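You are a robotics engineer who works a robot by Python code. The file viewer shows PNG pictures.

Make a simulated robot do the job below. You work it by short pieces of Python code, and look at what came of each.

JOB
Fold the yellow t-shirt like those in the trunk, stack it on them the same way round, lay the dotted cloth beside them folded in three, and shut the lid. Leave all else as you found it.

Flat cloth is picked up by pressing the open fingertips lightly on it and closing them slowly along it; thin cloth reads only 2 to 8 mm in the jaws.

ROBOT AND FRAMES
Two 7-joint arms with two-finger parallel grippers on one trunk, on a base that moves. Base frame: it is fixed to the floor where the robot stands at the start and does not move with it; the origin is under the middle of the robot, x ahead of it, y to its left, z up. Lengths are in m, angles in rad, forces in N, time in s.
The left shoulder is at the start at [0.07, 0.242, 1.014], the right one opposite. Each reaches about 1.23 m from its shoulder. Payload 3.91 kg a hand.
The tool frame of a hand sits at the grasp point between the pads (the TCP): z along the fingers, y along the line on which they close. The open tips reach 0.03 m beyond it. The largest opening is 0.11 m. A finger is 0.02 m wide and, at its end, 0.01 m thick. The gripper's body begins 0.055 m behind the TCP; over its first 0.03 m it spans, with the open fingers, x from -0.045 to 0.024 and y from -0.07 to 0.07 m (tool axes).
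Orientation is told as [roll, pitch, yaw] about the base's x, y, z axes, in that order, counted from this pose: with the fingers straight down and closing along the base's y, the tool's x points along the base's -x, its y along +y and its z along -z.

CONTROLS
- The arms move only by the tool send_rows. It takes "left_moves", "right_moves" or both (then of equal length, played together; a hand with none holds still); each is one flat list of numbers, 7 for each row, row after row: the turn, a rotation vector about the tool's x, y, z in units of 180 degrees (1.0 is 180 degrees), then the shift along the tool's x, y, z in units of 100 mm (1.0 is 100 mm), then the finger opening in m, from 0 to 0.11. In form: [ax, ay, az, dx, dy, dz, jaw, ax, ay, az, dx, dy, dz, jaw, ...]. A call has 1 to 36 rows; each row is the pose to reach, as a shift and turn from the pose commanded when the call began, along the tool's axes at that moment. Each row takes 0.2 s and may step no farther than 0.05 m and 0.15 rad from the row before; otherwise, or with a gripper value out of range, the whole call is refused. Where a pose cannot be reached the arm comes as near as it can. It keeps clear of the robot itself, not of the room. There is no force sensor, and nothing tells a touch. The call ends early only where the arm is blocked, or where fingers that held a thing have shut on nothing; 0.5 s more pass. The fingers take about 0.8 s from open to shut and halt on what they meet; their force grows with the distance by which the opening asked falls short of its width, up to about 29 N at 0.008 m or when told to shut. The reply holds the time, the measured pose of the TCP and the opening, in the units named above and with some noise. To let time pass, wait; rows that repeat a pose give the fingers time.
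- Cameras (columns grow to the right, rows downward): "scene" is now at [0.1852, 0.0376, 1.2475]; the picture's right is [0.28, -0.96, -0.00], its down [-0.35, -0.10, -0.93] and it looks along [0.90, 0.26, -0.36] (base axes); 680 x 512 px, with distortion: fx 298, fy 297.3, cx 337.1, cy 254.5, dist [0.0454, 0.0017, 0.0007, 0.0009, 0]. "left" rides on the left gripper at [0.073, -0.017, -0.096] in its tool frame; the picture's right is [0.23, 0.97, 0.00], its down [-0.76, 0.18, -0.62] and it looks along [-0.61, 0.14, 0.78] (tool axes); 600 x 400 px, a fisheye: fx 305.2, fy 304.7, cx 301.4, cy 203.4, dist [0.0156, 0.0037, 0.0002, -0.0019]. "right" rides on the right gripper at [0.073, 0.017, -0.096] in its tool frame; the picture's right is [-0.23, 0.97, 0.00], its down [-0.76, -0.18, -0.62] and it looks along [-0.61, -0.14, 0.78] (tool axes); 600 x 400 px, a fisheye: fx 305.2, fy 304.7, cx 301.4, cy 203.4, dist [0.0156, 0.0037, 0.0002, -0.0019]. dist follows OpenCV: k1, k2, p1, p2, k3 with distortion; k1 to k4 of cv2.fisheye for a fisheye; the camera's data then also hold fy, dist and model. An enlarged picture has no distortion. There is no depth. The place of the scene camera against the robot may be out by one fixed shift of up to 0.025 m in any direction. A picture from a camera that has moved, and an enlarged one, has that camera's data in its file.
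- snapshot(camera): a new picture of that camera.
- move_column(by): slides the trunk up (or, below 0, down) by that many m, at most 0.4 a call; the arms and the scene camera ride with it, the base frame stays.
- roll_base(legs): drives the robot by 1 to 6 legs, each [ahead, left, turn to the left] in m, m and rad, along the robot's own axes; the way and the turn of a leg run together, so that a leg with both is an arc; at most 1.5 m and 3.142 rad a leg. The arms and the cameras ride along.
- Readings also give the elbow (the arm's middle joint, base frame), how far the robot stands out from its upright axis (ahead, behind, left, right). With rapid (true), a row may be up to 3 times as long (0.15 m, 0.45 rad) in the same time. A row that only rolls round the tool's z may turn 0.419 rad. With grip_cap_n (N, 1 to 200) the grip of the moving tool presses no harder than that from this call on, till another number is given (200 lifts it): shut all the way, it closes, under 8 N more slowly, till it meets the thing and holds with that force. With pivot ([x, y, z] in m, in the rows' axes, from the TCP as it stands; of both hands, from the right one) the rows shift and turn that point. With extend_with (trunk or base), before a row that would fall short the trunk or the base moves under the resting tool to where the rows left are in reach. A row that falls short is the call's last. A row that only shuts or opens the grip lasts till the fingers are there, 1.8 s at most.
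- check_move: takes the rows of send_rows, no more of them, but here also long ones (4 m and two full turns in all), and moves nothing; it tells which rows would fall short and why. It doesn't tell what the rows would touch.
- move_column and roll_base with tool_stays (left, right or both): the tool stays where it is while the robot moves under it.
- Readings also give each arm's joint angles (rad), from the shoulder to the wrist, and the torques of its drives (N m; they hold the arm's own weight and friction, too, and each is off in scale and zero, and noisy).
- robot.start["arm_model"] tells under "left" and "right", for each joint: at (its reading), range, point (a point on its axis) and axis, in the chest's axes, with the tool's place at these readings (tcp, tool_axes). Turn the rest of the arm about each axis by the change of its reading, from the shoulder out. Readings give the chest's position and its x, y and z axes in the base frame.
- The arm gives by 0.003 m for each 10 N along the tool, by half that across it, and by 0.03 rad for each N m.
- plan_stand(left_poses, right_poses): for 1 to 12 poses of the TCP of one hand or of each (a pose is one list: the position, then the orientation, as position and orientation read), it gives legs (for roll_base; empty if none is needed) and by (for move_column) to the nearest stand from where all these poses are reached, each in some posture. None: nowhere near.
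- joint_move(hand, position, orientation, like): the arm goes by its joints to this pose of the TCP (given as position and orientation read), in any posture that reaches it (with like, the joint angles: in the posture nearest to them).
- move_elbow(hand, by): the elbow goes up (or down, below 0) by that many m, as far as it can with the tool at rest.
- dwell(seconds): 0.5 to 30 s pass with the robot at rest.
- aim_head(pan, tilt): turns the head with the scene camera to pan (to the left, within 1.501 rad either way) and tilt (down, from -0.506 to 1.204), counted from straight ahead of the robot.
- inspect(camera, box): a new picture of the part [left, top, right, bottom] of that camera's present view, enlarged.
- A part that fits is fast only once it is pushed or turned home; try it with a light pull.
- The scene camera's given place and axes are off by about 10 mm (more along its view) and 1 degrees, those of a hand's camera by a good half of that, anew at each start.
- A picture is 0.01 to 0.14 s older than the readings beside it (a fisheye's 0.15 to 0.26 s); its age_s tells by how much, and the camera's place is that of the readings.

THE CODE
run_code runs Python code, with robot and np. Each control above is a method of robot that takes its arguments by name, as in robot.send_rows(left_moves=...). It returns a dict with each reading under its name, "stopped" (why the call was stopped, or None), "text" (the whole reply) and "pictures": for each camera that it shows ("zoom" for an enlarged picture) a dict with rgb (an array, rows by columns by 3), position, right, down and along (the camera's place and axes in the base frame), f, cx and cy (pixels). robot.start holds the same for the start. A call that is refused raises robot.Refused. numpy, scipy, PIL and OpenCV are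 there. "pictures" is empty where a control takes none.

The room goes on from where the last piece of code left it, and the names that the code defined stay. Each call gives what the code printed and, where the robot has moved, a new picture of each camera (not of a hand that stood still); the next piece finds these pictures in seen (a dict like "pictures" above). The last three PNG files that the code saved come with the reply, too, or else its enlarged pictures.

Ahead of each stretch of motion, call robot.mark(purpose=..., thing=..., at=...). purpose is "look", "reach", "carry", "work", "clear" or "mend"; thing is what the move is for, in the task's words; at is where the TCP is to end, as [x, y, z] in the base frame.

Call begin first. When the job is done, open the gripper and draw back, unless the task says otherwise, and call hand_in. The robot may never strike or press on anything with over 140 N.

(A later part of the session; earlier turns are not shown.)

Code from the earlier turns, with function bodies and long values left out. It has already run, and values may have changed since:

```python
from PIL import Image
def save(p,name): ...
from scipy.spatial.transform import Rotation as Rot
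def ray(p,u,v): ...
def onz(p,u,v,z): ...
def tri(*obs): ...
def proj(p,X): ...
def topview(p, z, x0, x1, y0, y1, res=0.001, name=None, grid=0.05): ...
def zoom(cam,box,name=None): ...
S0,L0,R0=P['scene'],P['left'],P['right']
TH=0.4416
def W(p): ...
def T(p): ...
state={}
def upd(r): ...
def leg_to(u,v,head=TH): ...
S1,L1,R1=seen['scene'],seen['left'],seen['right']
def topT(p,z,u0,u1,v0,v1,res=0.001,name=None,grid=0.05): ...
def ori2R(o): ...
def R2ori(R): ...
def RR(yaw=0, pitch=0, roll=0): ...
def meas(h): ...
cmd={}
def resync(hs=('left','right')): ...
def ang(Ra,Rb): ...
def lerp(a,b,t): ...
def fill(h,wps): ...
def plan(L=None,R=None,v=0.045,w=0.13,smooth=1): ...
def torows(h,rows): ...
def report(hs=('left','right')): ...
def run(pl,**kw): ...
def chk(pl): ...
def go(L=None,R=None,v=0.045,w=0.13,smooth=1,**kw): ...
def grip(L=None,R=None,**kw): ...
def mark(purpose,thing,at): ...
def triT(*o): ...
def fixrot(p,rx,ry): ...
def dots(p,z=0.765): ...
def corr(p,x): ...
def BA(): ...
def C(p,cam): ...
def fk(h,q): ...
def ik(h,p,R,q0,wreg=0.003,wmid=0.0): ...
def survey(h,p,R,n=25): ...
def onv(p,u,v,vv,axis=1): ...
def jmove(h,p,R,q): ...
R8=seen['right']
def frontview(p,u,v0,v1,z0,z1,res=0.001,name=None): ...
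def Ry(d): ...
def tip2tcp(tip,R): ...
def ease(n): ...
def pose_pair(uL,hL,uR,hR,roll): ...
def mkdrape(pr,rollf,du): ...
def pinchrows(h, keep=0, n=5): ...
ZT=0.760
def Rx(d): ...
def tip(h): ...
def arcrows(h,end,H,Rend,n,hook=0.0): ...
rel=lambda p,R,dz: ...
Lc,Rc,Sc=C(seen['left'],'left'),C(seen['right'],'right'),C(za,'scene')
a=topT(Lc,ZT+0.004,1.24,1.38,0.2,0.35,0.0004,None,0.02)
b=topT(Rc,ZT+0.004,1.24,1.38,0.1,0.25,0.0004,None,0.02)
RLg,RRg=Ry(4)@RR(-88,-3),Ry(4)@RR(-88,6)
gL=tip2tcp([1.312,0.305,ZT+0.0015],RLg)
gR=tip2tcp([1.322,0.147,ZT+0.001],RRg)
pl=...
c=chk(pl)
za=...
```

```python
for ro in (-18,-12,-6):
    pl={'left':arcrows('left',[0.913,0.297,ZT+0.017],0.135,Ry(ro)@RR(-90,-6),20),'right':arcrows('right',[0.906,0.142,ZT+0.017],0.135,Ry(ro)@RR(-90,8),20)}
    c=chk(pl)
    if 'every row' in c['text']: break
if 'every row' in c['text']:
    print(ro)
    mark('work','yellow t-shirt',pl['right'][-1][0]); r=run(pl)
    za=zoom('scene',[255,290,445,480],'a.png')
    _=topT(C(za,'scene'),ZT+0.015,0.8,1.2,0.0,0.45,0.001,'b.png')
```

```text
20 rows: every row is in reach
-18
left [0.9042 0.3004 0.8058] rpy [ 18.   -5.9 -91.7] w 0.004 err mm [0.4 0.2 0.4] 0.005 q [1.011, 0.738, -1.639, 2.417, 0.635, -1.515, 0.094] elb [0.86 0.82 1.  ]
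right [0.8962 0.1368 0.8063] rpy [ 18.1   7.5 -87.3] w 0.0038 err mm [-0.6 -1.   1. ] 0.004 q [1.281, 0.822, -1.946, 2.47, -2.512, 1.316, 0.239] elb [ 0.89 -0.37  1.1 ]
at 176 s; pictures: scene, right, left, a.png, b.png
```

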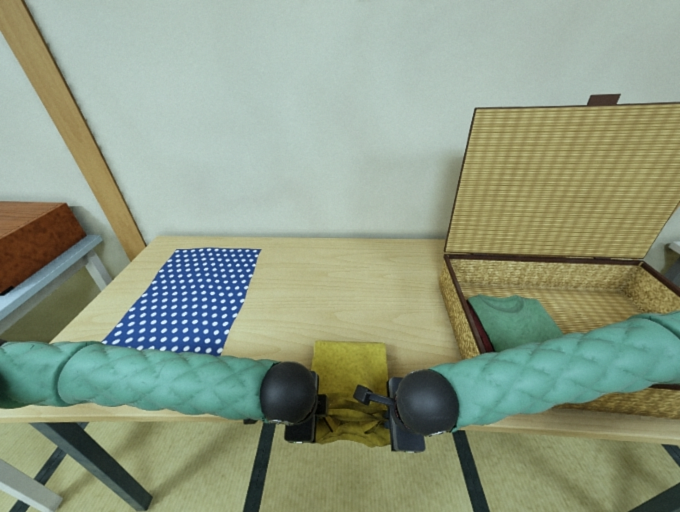

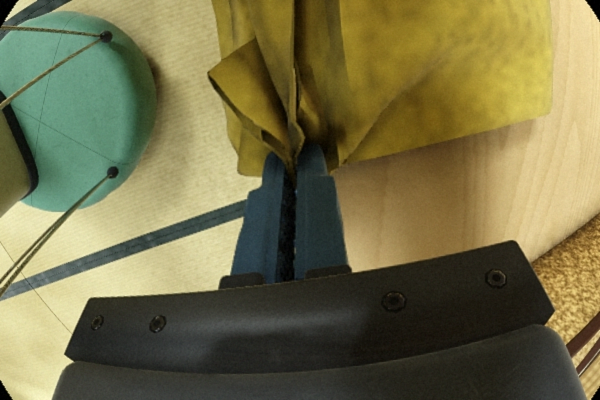

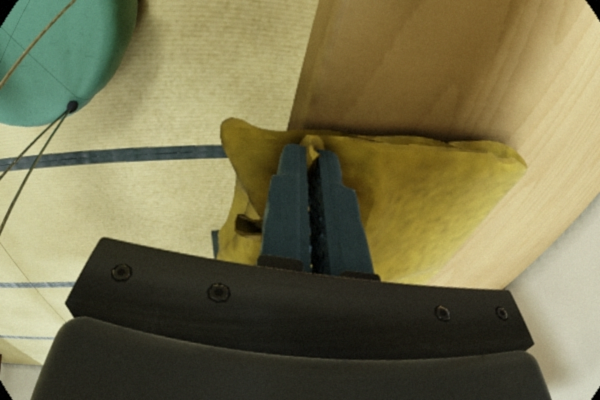

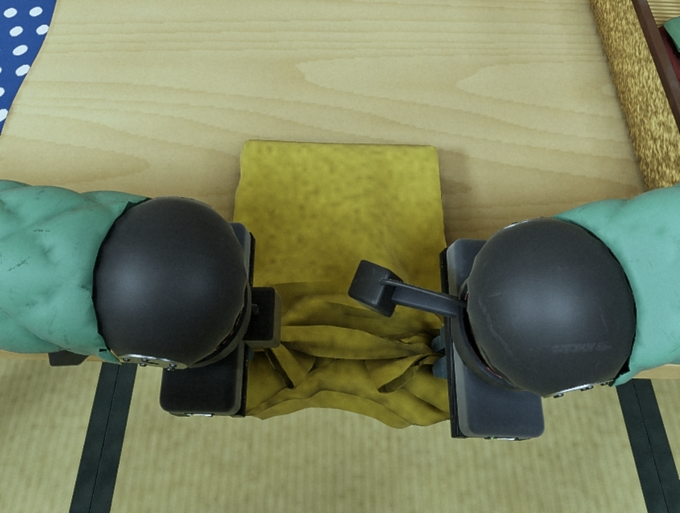

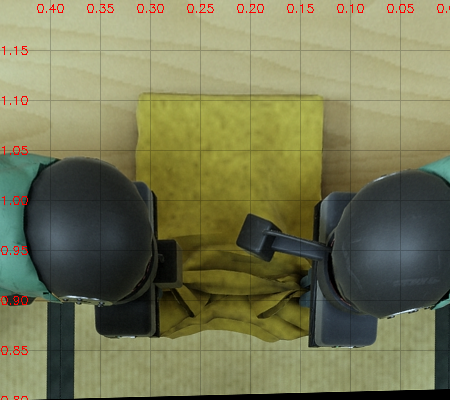

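```python
def relrows(h,splay):
    t0=tip(h); rows=[]
    for du,dz,j,ro in ((-0.007,0,0.0,-16),(-0.012,0,0.014,-14),(-0.019,0,0.026,-12),(-0.030,-0.001,0.03,-9),(-0.043,-0.002,0.03,-5),(-0.055,-0.001,0.03,-1),(-0.064,0.012,0.035,2),(-0.068,0.035,0.04,4)):
        R_=Ry(ro)@RR(-90,splay); rows.append((tip2tcp(t0+[du,0,dz],R_),R_,j))
    return rows
pl={'left':relrows('left',-6),'right':relrows('right',8)}
c=chk(pl)
if 'every row' in c['text']:
    mark('clear','yellow t-shirt',pl['right'][-1][0]); r=run(pl)
    za=zoom('scene',[255,290,445,480],'a.png')
```

```text
8 rows: every row is in reach
left [0.8467 0.3    0.8421] rpy [ -4.1  -6.  -89.8] w 0.0405 err mm [-0.4 -0.1  0.3] 0.005 q [1.04, 0.737, -1.553, 2.443, 1.11, -1.538, 0.096] elb [0.87 0.82 1.01]
right [0.8392 0.137  0.8432] rpy [ -3.9   8.2 -90.6] w 0.0403 err mm [-0.8 -0.9  1.6] 0.005 q [1.349, 0.838, -1.892, 2.499, -2.018, 1.26, 0.168] elb [ 0.89 -0.38  1.13]
at 181 s; pictures: scene, right, left, a.png
```

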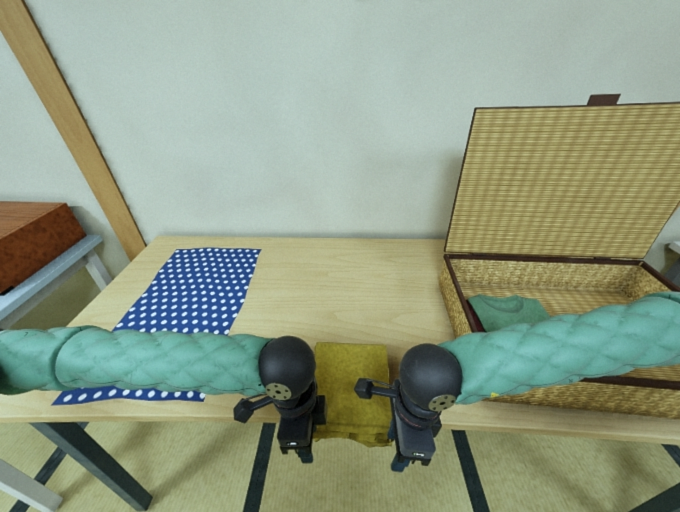

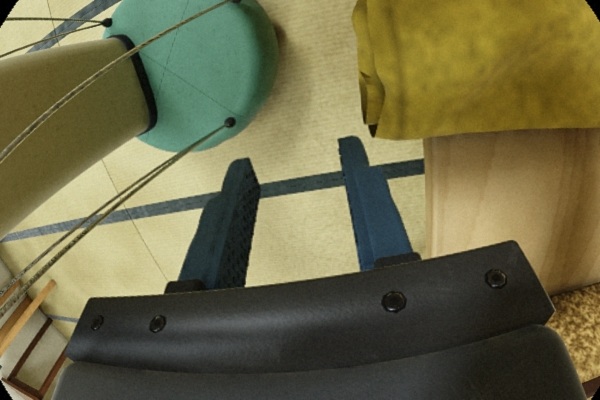

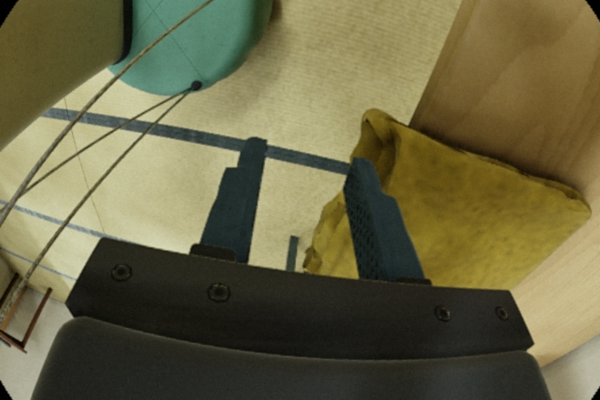

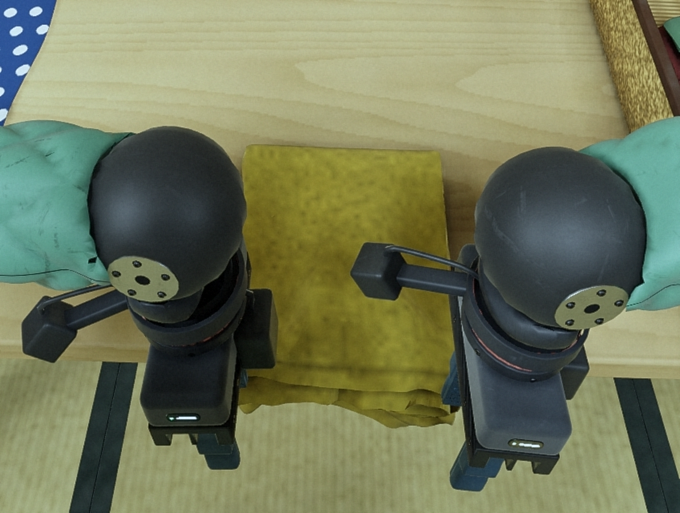

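```python
import contextlib
@contextlib.contextmanager
def based(du,dv,dz=0):
    old=list(state['chest position']); state['chest position']=list(np.array(old)+W([du,dv,dz]))
    try: yield
    finally: state['chest position']=old
def GL(ro,sp): return Ry(ro)@RR(-90,-sp)
def GR(ro,sp): return Ry(ro)@RR(90,-sp)
with based(-0.16,0):
    for h,G,v_,q0_ in (('left',GL,0.297,[1.0,0.8,-1.5,2.2,0.0,-0.8,0.0]),('right',GR,0.143,[1.2,0.8,-1.8,2.2,0.0,-0.8,0.0])):
        q=np.array(q0_)
        for tp,ro in (([0.83,v_,0.78],-70),([0.903,v_,0.76],-75),([0.98,v_,0.95],-40),([1.08,v_,1.12],0)):
            R_=G(ro,12); q,e=ik(h,tip2tcp(tp,R_),R_,q,0.003,0.002); print(h,q.round(2),round(e,4),fk(h,q)[0][[3,5]].round(2).tolist())
print(T(state['robot x, y, heading'][:2]+[0]))
```

```text
left [ 0.65  0.79 -1.58  2.31 -0.59 -1.31  0.03] 0.0 [[0.59, 0.84, 0.9], [0.63, 0.34, 0.85]]
left [ 0.67  0.76 -1.53  2.16 -0.64 -1.19  0.08] 0.0 [[0.6, 0.83, 0.9], [0.7, 0.34, 0.82]]
left [ 1.07  0.74 -1.26  2.23  0.62 -1.39 -0.26] 0.0001 [[0.72, 0.82, 1.03], [0.84, 0.34, 1.11]]
left [ 1.37  0.53 -1.09  1.67  1.53 -1.78 -0.48] 0.0001 [[0.82, 0.73, 1.15], [1.08, 0.34, 1.34]]
right [ 0.83  0.86 -1.79  2.34 -0.59 -1.36  0.18] 0.0 [[0.63, -0.39, 0.96], [0.63, 0.1, 0.85]]
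right [ 0.82  0.84 -1.72  2.19 -0.64 -1.25  0.22] 0.0 [[0.64, -0.38, 0.96], [0.7, 0.1, 0.82]]
right [ 1.23  0.86 -1.44  2.26  0.66 -1.28 -0.16] 0.0001 [[0.72, -0.39, 1.1], [0.84, 0.1, 1.11]]
right [ 1.46  0.65 -1.22  1.71  1.63 -1.68 -0.5 ] 0.0001 [[0.81, -0.3, 1.19], [1.08, 0.1, 1.34]]
[0.44024719 0.23565047 0.        ]
at 181 s; pictures: none, as the robot has not moved
```

```python
def drive(u,v,head=None,**kw):
    b0=np.array(state['robot x, y, heading']); lg=leg_to(u,v,b0[2] if head is None else head)
    r=upd(robot.roll_base(legs=[lg],**kw)); b1=np.array(state['robot x, y, heading'])
    Q=Rot.from_euler('z',b1[2]-b0[2]).as_matrix()
    if 'tool_stays' not in kw:
        for h in cmd:
            p,R,j=cmd[h]; cmd[h]=(Q@(p-T([b0[0],b0[1],0]))+T([b1[0],b1[1],0]),Q@R,j)
    print('base',T([b1[0],b1[1],0]).round(3),round(b1[2],4)); report(); return r
mark('reach','yellow t-shirt',[0.80,0.297,0.775])
r=drive(0.33,-0.02,TH)
RLg=GL(-72,12); pL=tip2tcp([0.835,0.31,0.772],RLg)
pl=plan(L=[([0.77,0.2,0.85],GL(-35,9),0.08),(pL,RLg,0.1)],v=0.04,w=0.12)
c=chk(pl)
if 'every row' in c['text']: r=run(pl)
RRg=GR(-66,12); pR=tip2tcp([0.82,0.03,0.80],RRg)
q1,e=ik('right',pR,RRg,np.array([0.83,0.86,-1.79,2.34,-0.59,-1.36,0.18])); print(q1.round(2),e)
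q0=np.array(state['right_joint angles'])
for t in np.linspace(0,1,7):
    pts,_=fk('right',q0+(q1-q0)*t); print(pts[[3,5,7]].round(2).tolist())
```

```text
base [ 0.326 -0.021  0.   ] 0.437
left [0.7366 0.0421 0.8409] rpy [ -4.2  -6.1 -90.8] w 0.0405 err mm [ 2.7  6.8 -0.9] 0.003 q [1.04, 0.74, -1.553, 2.442, 1.11, -1.536, 0.094] elb [0.77 0.56 1.01]
right [ 0.7257 -0.1213  0.8427] rpy [ -4.    8.1 -91.6] w 0.0403 err mm [2.3 5.5 1.1] 0.003 q [1.349, 0.834, -1.892, 2.498, -2.018, 1.26, 0.168] elb [ 0.77 -0.64  1.13]
12 rows: left hand would fall short: row 2, 3, 4, 5, 6, 7, 8, 9, 10, 11, 12 (row 2: joint 4 at its end (1 is at the shoulder); short by 0.005 m and 0.017 rad; another posture of the arm reaches the last pose; with extend_with the robot looks for a place from which the rows are in reach)
[ 0.77  0.53 -1.76  2.34 -0.49 -1.63  0.03] 2.0795688792209175e-05
[[0.77, -0.64, 1.13], [0.73, -0.15, 1.03], [0.72, -0.12, 0.85]]
[[0.78, -0.62, 1.09], [0.72, -0.13, 1.01], [0.65, -0.02, 0.86]]
[[0.78, -0.6, 1.05], [0.71, -0.11, 0.98], [0.64, 0.06, 0.92]]
[[0.78, -0.57, 1.0], [0.69, -0.08, 0.95], [0.68, 0.1, 0.96]]
[[0.77, -0.55, 0.96], [0.67, -0.06, 0.93], [0.74, 0.11, 0.95]]
[[0.75, -0.53, 0.92], [0.65, -0.04, 0.91], [0.8, 0.08, 0.89]]
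[[0.73, -0.5, 0.88], [0.62, -0.02, 0.89], [0.79, 0.02, 0.81]]
at 183 s; pictures: scene, right, left
```

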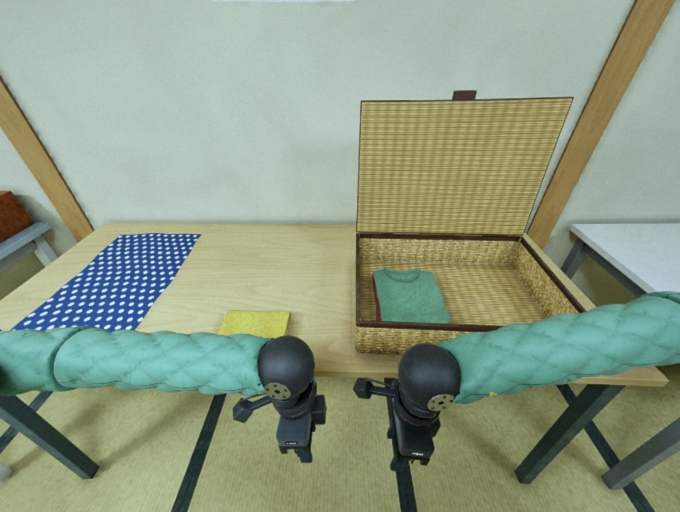

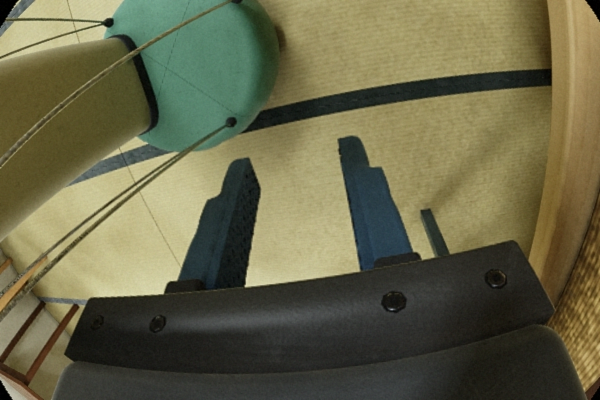

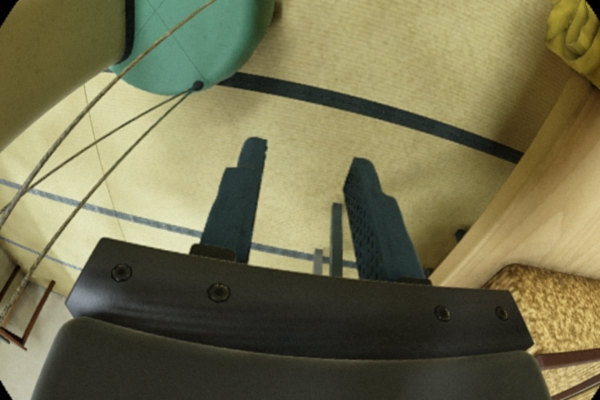

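```python
OFF={'left':np.array([0.0003,0,0.0]),'right':np.array([-0.001,-0.001,0.0014])}
def repos():
    for h in cmd: cmd[h]=(meas(h)[0]-OFF[h],cmd[h][1],cmd[h][2])
repos()
S15=seen['scene']
pl=plan(L=[([0.785,0.16,0.785],GL(-22,9),0.06),(pL,RLg,0.1)],v=0.04,w=0.12)
c=chk(pl)
if 'every row' in c['text']:
    r=run(pl)
    mark('reach','yellow t-shirt',[0.80,0.135,0.775])
    try:
        r=jmove('right',pR,RRg,q1)
    except robot.Refused as ex: print('refused',ex)
```

```text
12 rows: every row is in reach
left [0.8062 0.3143 0.7816] rpy [  72.4   -3.6 -101.6] w 0.0995 err mm [-0.9 -1.9  0.5] 0.004 q [0.59, 1.375, -1.634, 2.361, -0.927, -0.969, 0.475] elb [0.48 0.75 1.11]
right [0.7929 0.0236 0.8117] rpy [-66.3  -4.8 101.2] w 0.0403 err mm [-0.3 -0.2 -0.2] 0.005 q [0.723, 0.546, -1.707, 2.351, -0.517, -1.613, -0.012] elb [ 0.71 -0.51  0.86]
at 192 s; pictures: scene, right, left
```

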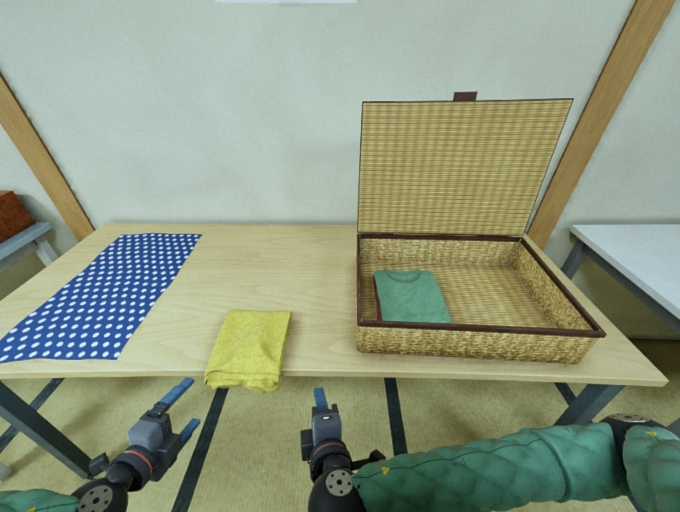

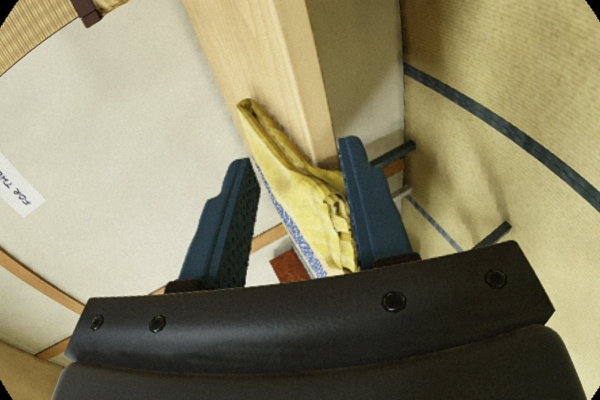

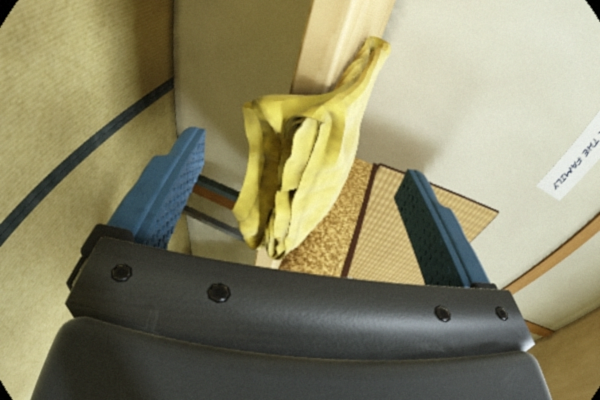

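```python
S16=seen['scene']
RRg=GR(-72,12); pR=tip2tcp([0.835,0.13,0.772],RRg)
r=go(R=[(pR,RRg,0.1)],v=0.03)
za=zoom('scene',[180,295,320,410],'a.png')
zb=zoom('left',[210,25,420,275],'b.png')
zc=zoom('right',[190,20,420,275],'c.png')
```

```text
right [0.807  0.1243 0.781 ] rpy [-72.3  -3.6 101.2] w 0.1004 err mm [-0.   0.5 -0.1] 0.004 q [0.705, 0.342, -1.731, 2.142, -0.628, -1.632, -0.005] elb [ 0.73 -0.41  0.83]
at 194 s; pictures: scene, right, a.png, b.png, c.png
```

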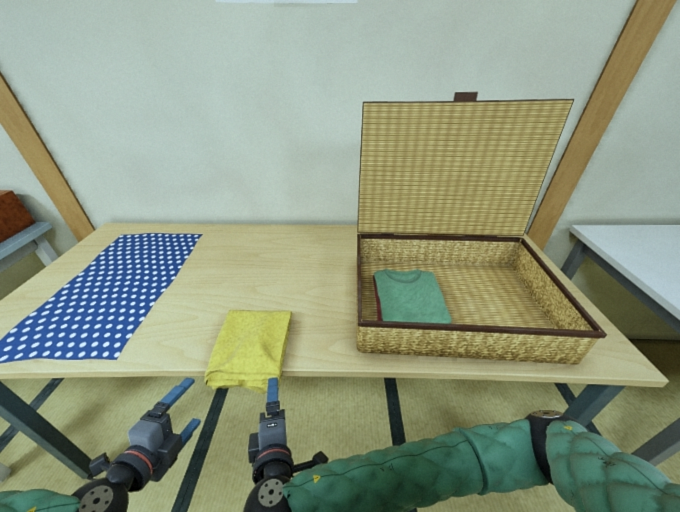

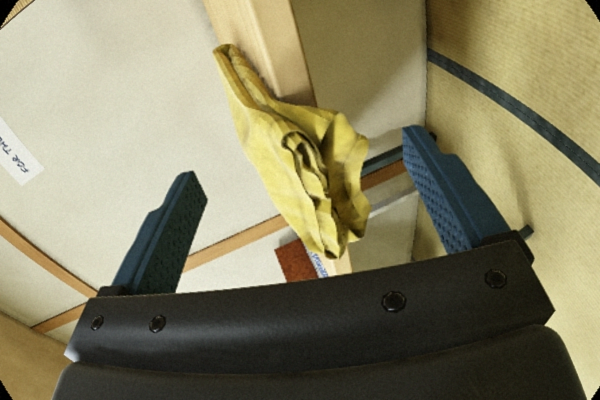

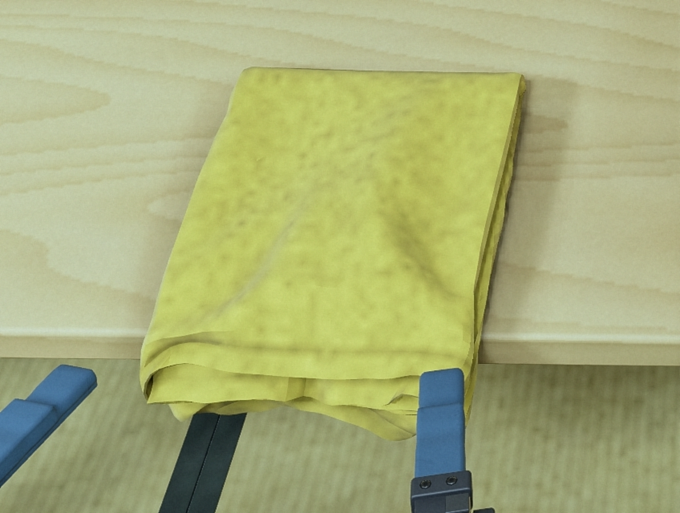

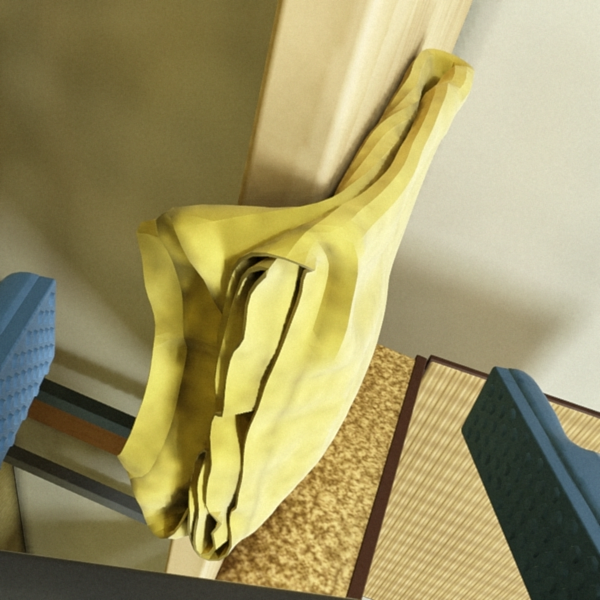

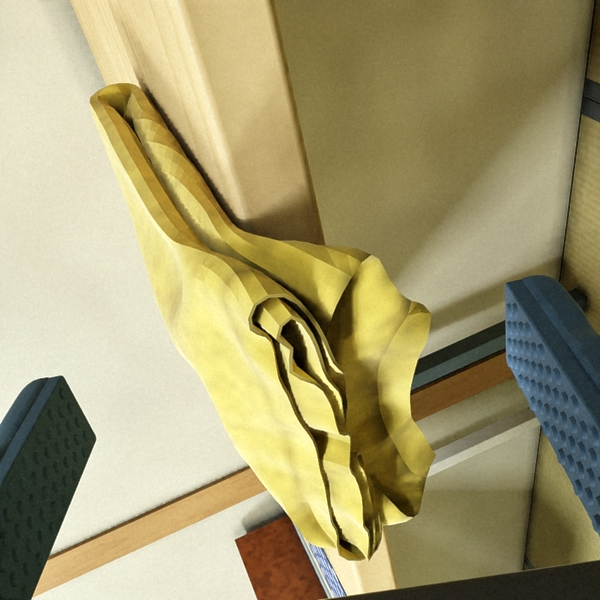

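```python
a_,b_,c_=C(za,'scene'),C(zb,'left'),C(zc,'right')
print('neck L',triT((b_,139,226),(c_,433,455),(a_,183,421)),'neck R',triT((b_,118,458),(c_,430,311),(a_,402,440)))
print('hem L top',triT((b_,313,269),(a_,152,375)),'hem L',triT((b_,240,262),(a_,148,400)),triT((b_,255,256),(c_,362,560)))
print('hem R',triT((b_,213,560),(c_,262,302)))
print('shoulder R',triT((b_,167,538),(c_,371,255)),'shoulder L',triT((b_,165,215),(c_,412,517)))
print('fold L',triT((b_,465,62),(a_,246,68)),'fold R',triT((c_,98,92),(a_,523,74)))
for uv in((243,200),(277,0)): print('table low edge',[onv(b_,*uv,uu,0) for uu in (0.905,0.915)])
```

```text
neck L (array([0.8949, 0.2898, 0.7082]), [0.0053, 0.0066, 0.0089]) neck R (array([0.8801, 0.1741, 0.7124]), [0.0006, 0.003, 0.0033])
hem L top (array([0.8865, 0.2989, 0.7687]), [0.0001, 0.0001]) hem L (array([0.879 , 0.3006, 0.751 ]), [0.0042, 0.0042]) (array([0.8725, 0.3053, 0.7565]), [0.003, 0.003])
hem R (array([0.8708, 0.1402, 0.7679]), [0.0004, 0.0004])
shoulder R (array([0.8705, 0.1388, 0.7385]), [0.0053, 0.0053]) shoulder L (array([0.8802, 0.3017, 0.725 ]), [0.0027, 0.0027])
fold L (array([1.0928, 0.3068, 0.785 ]), [0.0002, 0.0002]) fold R (array([1.088 , 0.1315, 0.7848]), [0.0058, 0.0058])
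table low edge [array([0.905 , 0.3006, 0.7379]), array([0.915 , 0.2947, 0.7352])]
table low edge [array([0.905 , 0.3563, 0.7361]), array([0.915 , 0.3535, 0.7333])]
at 194 s; pictures: none, as the robot has not moved
```

```python
def scoop(G,v_):
    R_=G(-88,12)
    def P(u,zl,zu): return (tip2tcp([u,v_,(zl+zu)/2],R_),R_,zu-zl)
    ins=[P(0.86,0.692,0.802),P(0.925,0.692,0.802)]
    cl=[P(0.922,0.700,0.801),P(0.915,0.709,0.799),P(0.908,0.718,0.796),P(0.903,0.728,0.792),P(0.902,0.738,0.786),P(0.902,0.747,0.780),P(0.902,0.754,0.775)]
    return ins,cl
iL,cL=scoop(GL,0.291); iR,cR=scoop(GR,0.151)
pl=plan(L=iL,R=iR,v=[0.02,0.018],w=0.1)
c=chk({'left':pl['left']+cL,'right':pl['right']+cR})
if 'every row' in c['text']:
    mark('reach','yellow t-shirt',iL[-1][0]); r=run(pl)
```

```text
14 rows: every row is in reach
left [0.8946 0.2955 0.7489] rpy [  87.8   -0.5 -102.2] w 0.1096 err mm [-1.1 -1.7  0.9] 0.006 q [0.628, 1.192, -1.627, 2.131, -1.175, -1.063, 0.6] elb [0.53 0.71 1.04]
right [0.8953 0.1446 0.7477] rpy [-8.81e+01 -1.00e-01  1.02e+02] w 0.1094 err mm [-0.4 -0.1 -0.3] 0.005 q [0.771, 0.302, -1.778, 1.892, -0.853, -1.517, 0.122] elb [ 0.76 -0.39  0.84]
at 196 s; pictures: scene, right, left
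```

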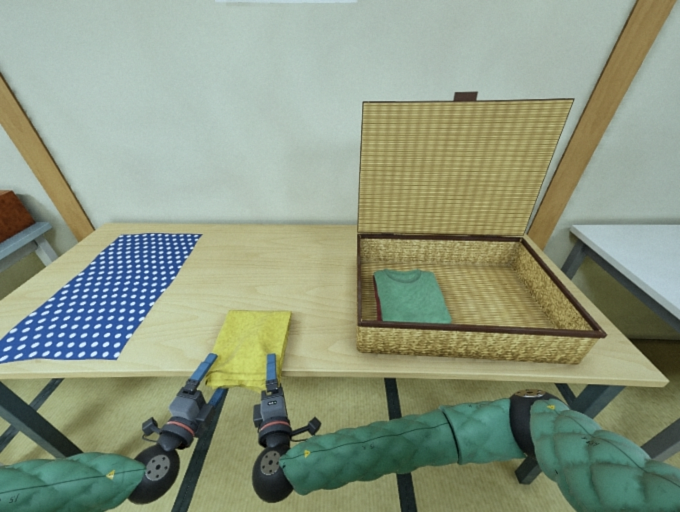

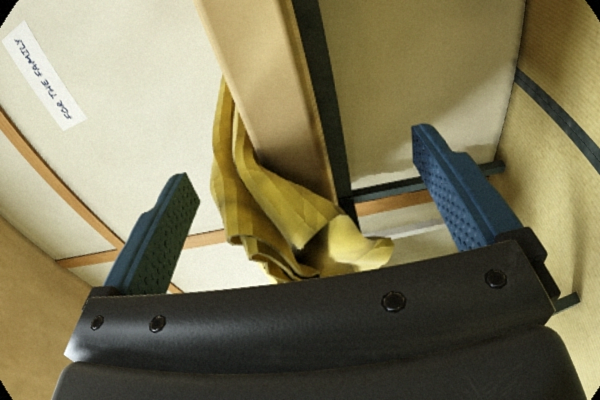

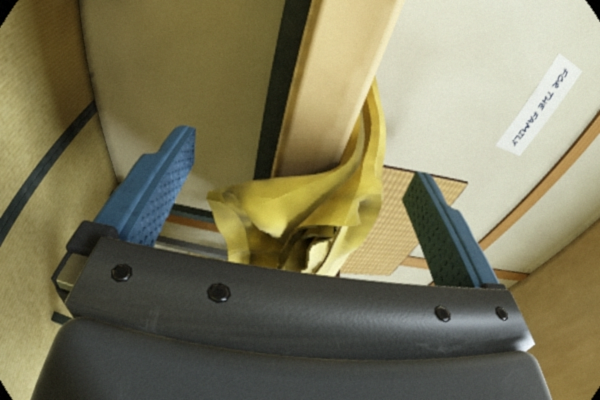

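```python
mark('work','yellow t-shirt',cL[-1][0]); r=run({'left':cL,'right':cR})
za=zoom('scene',[180,295,320,420],'a.png')
```

```text
left [0.8715 0.2952 0.7666] rpy [  88.    -0.5 -102.2] w 0.02 err mm [-1.2 -2.1  1.1] 0.004 q [0.607, 1.227, -1.625, 2.19, -1.183, -1.082, 0.578] elb [0.52 0.72 1.05]
right [0.8725 0.1452 0.7653] rpy [-88.2  -0.2 102. ] w 0.02 err mm [-0.2  0.5 -0.2] 0.004 q [0.766, 0.304, -1.785, 1.948, -0.859, -1.557, 0.084] elb [ 0.76 -0.39  0.84]
at 198 s; pictures: scene, right, left, a.png
```

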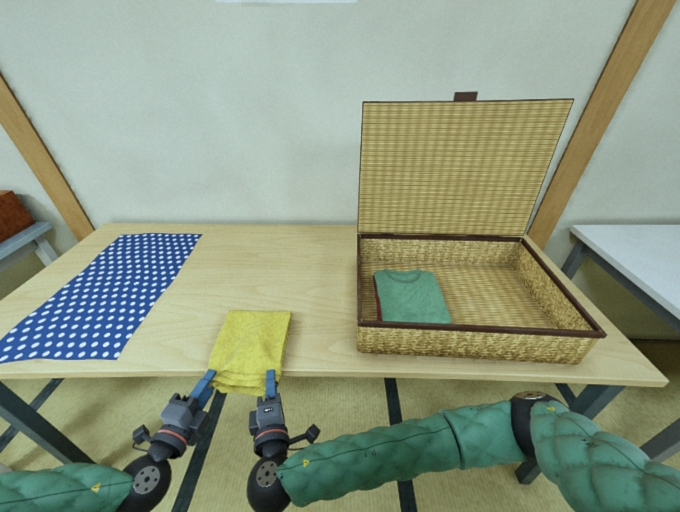

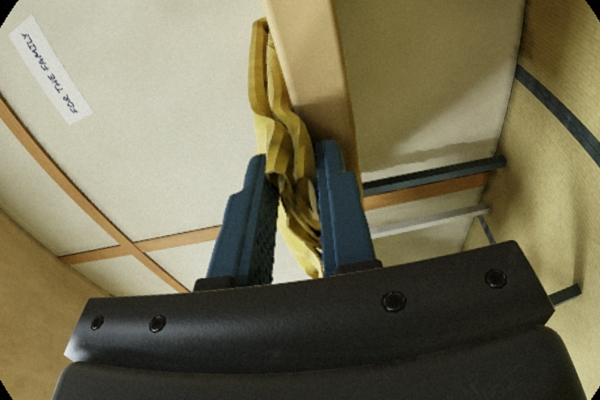

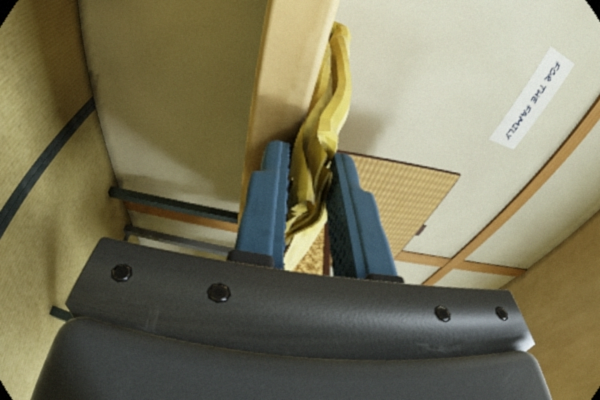

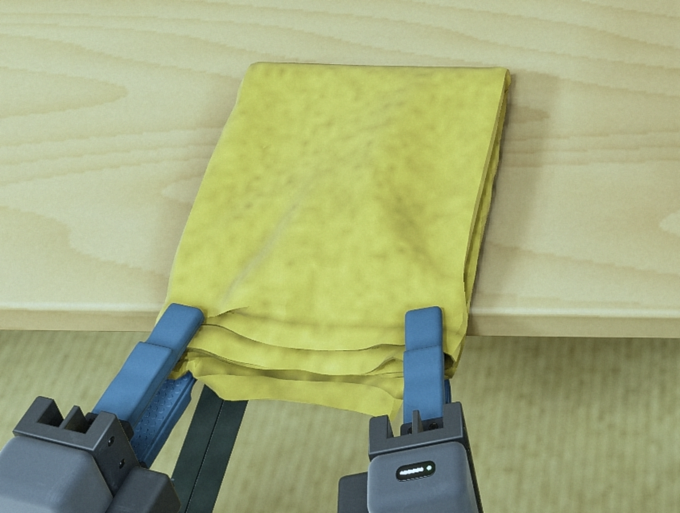

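```python
r=grip(L=0.0,R=0.0)
zt=zoom('scene',[340,215,620,375],'a.png'); zl_=zoom('scene',[340,80,590,260],'b.png')
Rc=C(R8,'right'); save(R8,'c.png')
```

```text
left [0.8716 0.2955 0.7666] rpy [  88.1   -0.7 -102.2] w 0.0079 err mm [-1.1 -1.7  1.1] 0.006 q [0.606, 1.227, -1.623, 2.19, -1.185, -1.082, 0.581] elb [0.52 0.72 1.05]
right [0.8722 0.1446 0.7653] rpy [-88.1  -0.3 102. ] w 0.0076 err mm [-0.5 -0.1 -0.2] 0.003 q [0.764, 0.304, -1.784, 1.948, -0.86, -1.555, 0.086] elb [ 0.76 -0.39  0.84]
at 200 s; pictures: scene, right, left, a.png, b.png, c.png
```

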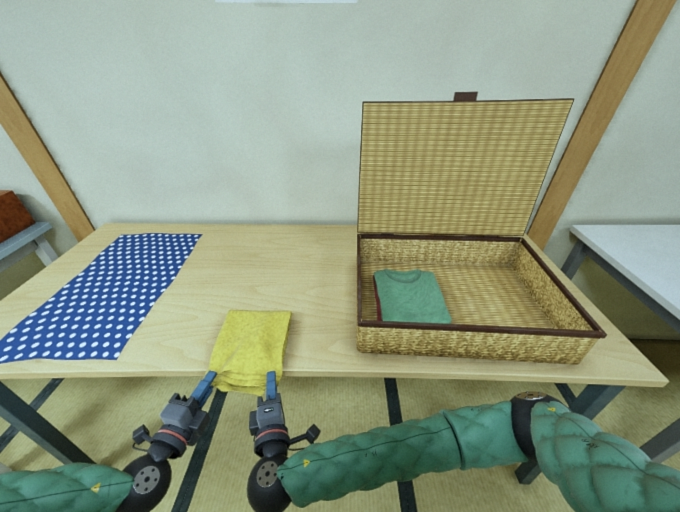

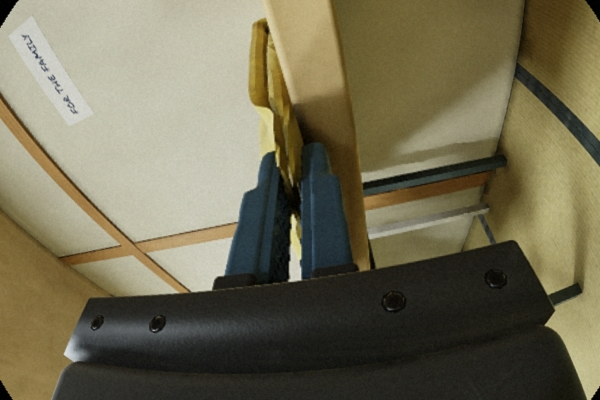

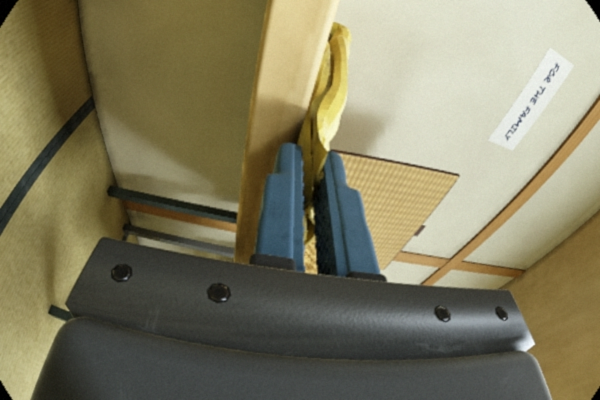

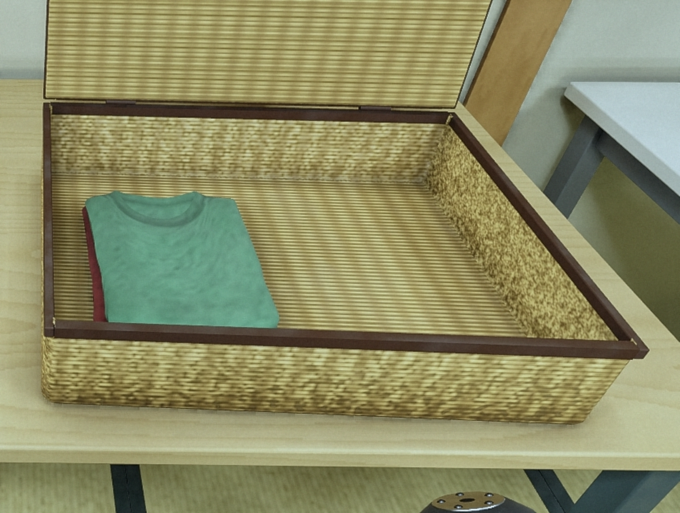

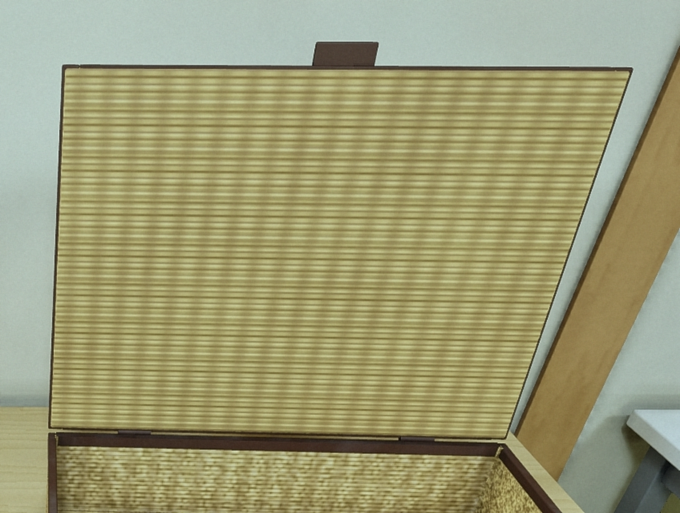

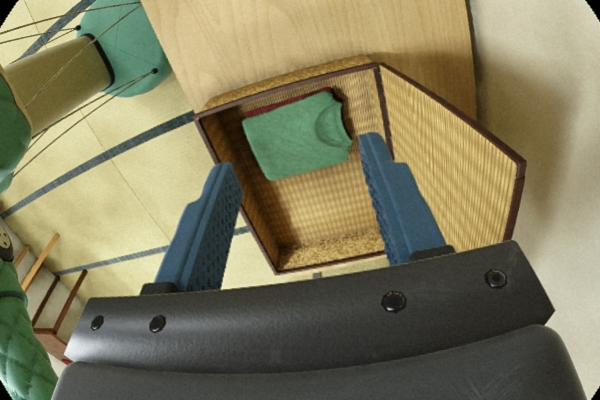

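```python
t_,l_,r8,r1,s0=C(zt,'scene'),C(zl_,'scene'),C(R8,'right'),C(R1,'right'),C(S0,'scene')
print('rim FL',triT((t_,44,328),(r8,193,114)))
print('rim FR',triT((t_,649,350),(r8,276,274),(r1,43,52)))
print('rim BL',triT((t_,43,103),(r8,379,63),(r1,252,126)))
print('rim BR',triT((t_,454,112),(r1,94,163)))
print('lid TL',triT((l_,63,66),(r8,526,161),(s0,297,126),(r1,229,259)))
print('lid TR',triT((l_,632,69),(s0,435,126),(r1,33,269)))
print('lid BL',triT((l_,49,428),(r1,254,129)),'lid BR',triT((l_,507,439),(r1,95,166)))
print('tab',triT((l_,316,42),(s0,360,121),(r1,105,276)),triT((l_,378,42),(s0,375,121),(r1,91,276)))
for n_,uv,z in (('neckL',(115,192),.803),('neckR',(195,192),.803),('FL',(85,200),.803),('FR',(234,198),.808),('NR',(279,320),.812),('floorBR',(427,180),.768),('floorBL',(53,173),.768)): print(n_,T(onz(t_,*uv,z)).round(4))
```

```text
rim FL (array([ 0.9666, -0.0555,  0.8781]), [0.0008, 0.0008])
rim FR (array([ 0.9449, -0.61  ,  0.8783]), [0.0039, 0.0038, 0.0008])
rim BL (array([ 1.3641, -0.0755,  0.8789]), [0.0018, 0.003, 0.0039])
rim BR (array([ 1.3331, -0.6163,  0.8888]), [0.0025, 0.0025])
lid TL (array([ 1.4174, -0.0765,  1.2804]), [0.0033, 0.0018, 0.0022, 0.0008])
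lid TR (array([ 1.3906, -0.6225,  1.2826]), [0.0046, 0.0032, 0.0014])
lid BL (array([ 1.3681, -0.0741,  0.8843]), [0.001, 0.001]) lid BR (array([ 1.3453, -0.6247,  0.8861]), [0.0043, 0.0043])
tab (array([ 1.3987, -0.3202,  1.3054]), [0.0047, 0.0083, 0.0095]) (array([ 1.4044, -0.3792,  1.3025]), [0.0041, 0.0046, 0.002])
neckL [ 1.2658 -0.1682  0.803 ]
neckR [ 1.2673 -0.2747  0.803 ]
FL [ 1.2486 -0.1268  0.803 ]
FR [ 1.2494 -0.321   0.808 ]
NR [ 1.0382 -0.3157  0.812 ]
floorBR [ 1.3429 -0.6292  0.768 ]
floorBL [ 1.3515 -0.0926  0.768 ]
at 200 s; pictures: none, as the robot has not moved
```

```python
def pair(u,vc,z,ro,half=0.0705,sp=12,j=0.0):
    RL,RRr=GL(ro,sp),GR(ro,sp)
    return (tip2tcp([u,vc+half,z],RL),RL,j),(tip2tcp([u,vc-half,z],RRr),RRr,j)
wp=[pair(0.903,0.221,0.795,-82),pair(0.925,0.221,0.86,-60),pair(0.97,0.221,0.925,-35),pair(1.02,0.218,0.985,-14),pair(1.045,0.20,1.06,-3),pair(1.05,0.15,1.12,0)]
pl=plan(L=[a for a,b in wp],R=[b for a,b in wp],v=0.028,w=0.11)
c=chk(pl)
if 'every row' in c['text']:
    mark('carry','yellow t-shirt',[1.21,-0.156,0.87]); r=run(pl)
    za=zoom('scene',[200,150,400,330],'a.png')
```

```text
18 rows: every row is in reach
left [1.0497 0.2253 1.1501] rpy [  0.  -12.1 -90. ] w 0.0077 err mm [-0.3 -1.4  0.8] 0.002 q [1.593, 0.969, -1.372, 1.941, 1.77, -1.587, -0.576] elb [0.73 0.65 1.24]
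right [1.0502 0.0734 1.149 ] rpy [  0.2 -12.   90. ] w 0.0074 err mm [ 0.2  0.1 -0.3] 0.003 q [1.408, 0.354, -1.152, 1.778, 1.525, -1.747, -0.187] elb [ 0.91 -0.42  1.16]
at 205 s; pictures: scene, right, left, a.png
```

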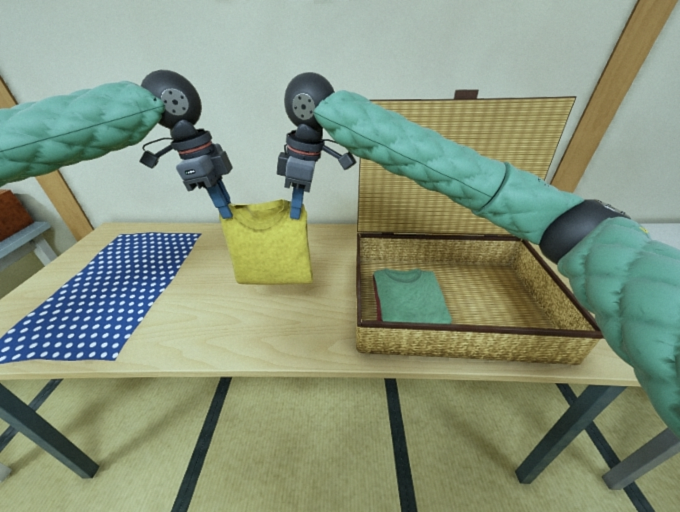

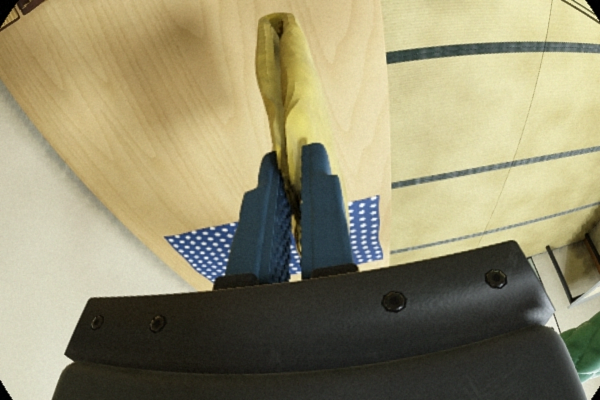

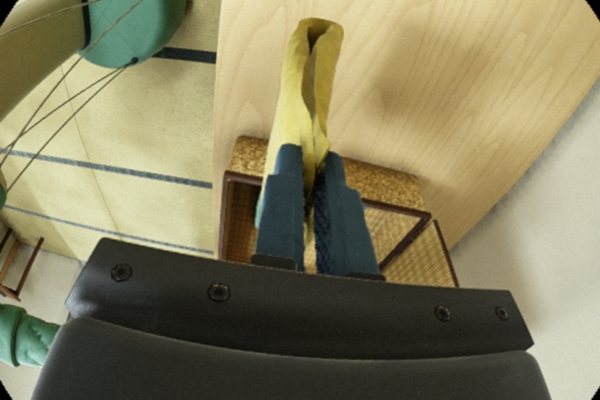

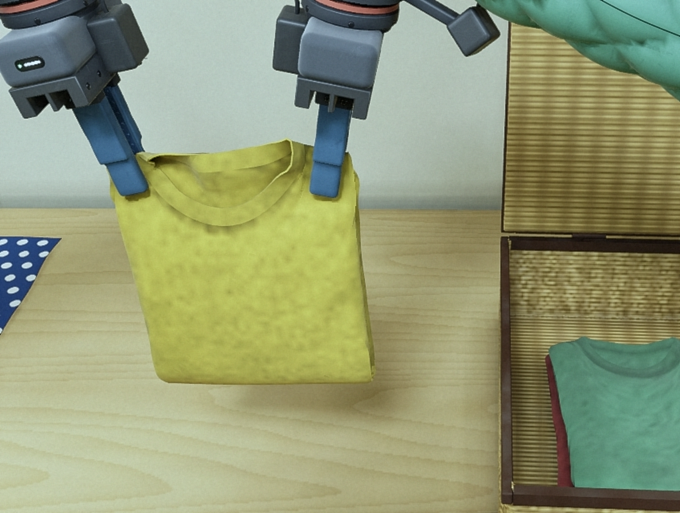

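```python
a_,Lc,Rc=C(za,'scene'),C(seen['left'],'left'),C(seen['right'],'right')
bl=triT((a_,160,381),(Lc,303,20)); br=triT((a_,371,381),(Rc,293,14)); print(bl,br)
frontview(a_,1.04,0.0,0.3,0.88,1.2,0.0005,'b.png')
wp=[pair(1.05,-0.19,1.12,0),pair(1.045,-0.226,1.085,0),pair(1.04,-0.226,1.025,0)]
pl=plan(L=[a for a,b in wp],R=[b for a,b in wp],v=[0.03,0.022,0.016])
c=chk(pl)
if 'every row' in c['text']:
    r=run(pl)
    za=zoom('scene',[330,210,510,360],'a.png')
```

```text
(array([1.0368, 0.2359, 0.9387]), [0.0007, 0.0007]) (array([1.0415, 0.0573, 0.9365]), [0.0018, 0.0018])
18 rows: every row is in reach
left [ 1.0396 -0.1505  1.0547] rpy [  0.1 -12.1 -90. ] w 0.0077 err mm [-0.4 -1.3  0.4] 0.003 q [1.548, 0.361, -1.506, 1.784, 1.581, -1.417, -0.148] elb [0.92 0.38 1.22]
right [ 1.0404 -0.3029  1.0539] rpy [  0.2 -12.   90. ] w 0.0074 err mm [ 0.4 -0.2 -0.4] 0.003 q [1.178, 0.991, -1.035, 1.97, 1.573, -1.667, -0.646] elb [ 0.7  -0.7   1.12]
at 211 s; pictures: scene, right, left, b.png, a.png
```

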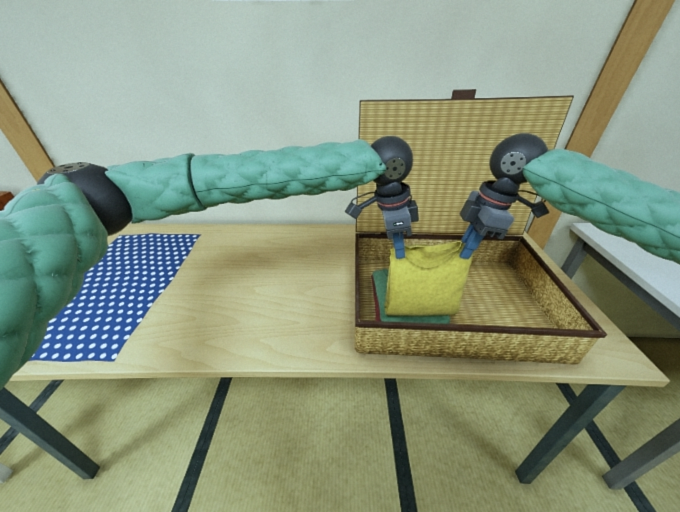

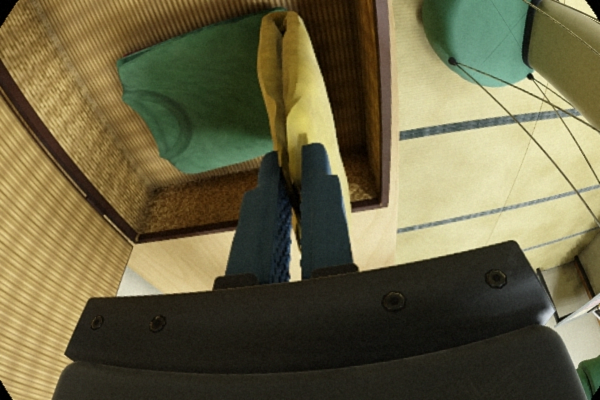

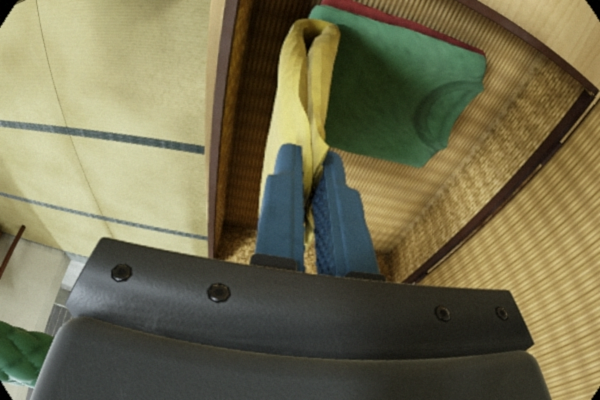

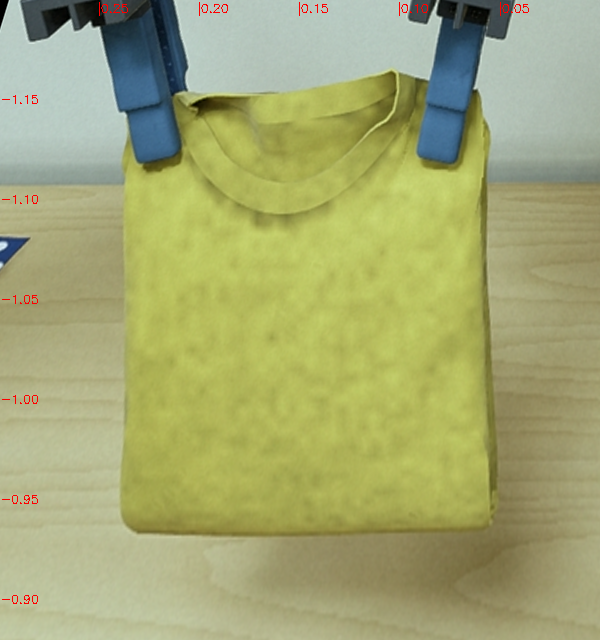

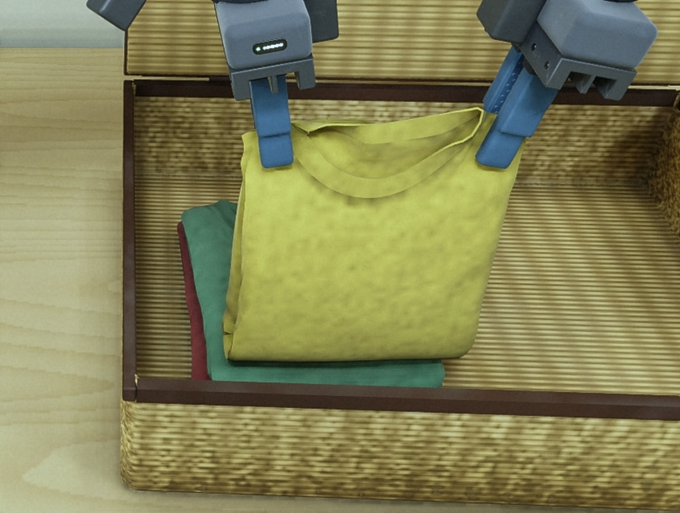

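```python
a_,Lc,Rc=C(za,'scene'),C(seen['left'],'left'),C(seen['right'],'right')
print('neckL',triT((Lc,484,88),(Rc,122,98)),'neckR',triT((Lc,447,147),(Rc,160,156)))
print('FL',triT((Lc,484,56),(Rc,117,62)),'FR',triT((Lc,423,167),(Rc,183,172)))
print('bottom',triT((a_,230,359),(Lc,303,20)),triT((a_,466,357),(Rc,293,11)))
a=topT(Lc,0.806,0.95,1.35,-0.38,-0.05,0.001,None); b=topT(Rc,0.806,0.95,1.35,-0.38,-0.05,0.001,None)
Image.fromarray(np.hstack([a,b])).save('a.png')
```

```text
neckL (array([ 1.398 , -0.2183,  0.6328]), [0.0002, 0.0002]) neckR (array([ 1.2131, -0.2216,  0.8794]), [0.0002, 0.0002])
FL (array([ 1.5815, -0.2239,  0.3116]), [0.0028, 0.0028]) FR (array([ 1.1693, -0.2243,  0.9226]), [0.0003, 0.0003])
bottom (array([ 1.027 , -0.1418,  0.8425]), [0.0003, 0.0003]) (array([ 1.0306, -0.322 ,  0.8431]), [0.001, 0.001])
at 211 s; pictures: a.png
```

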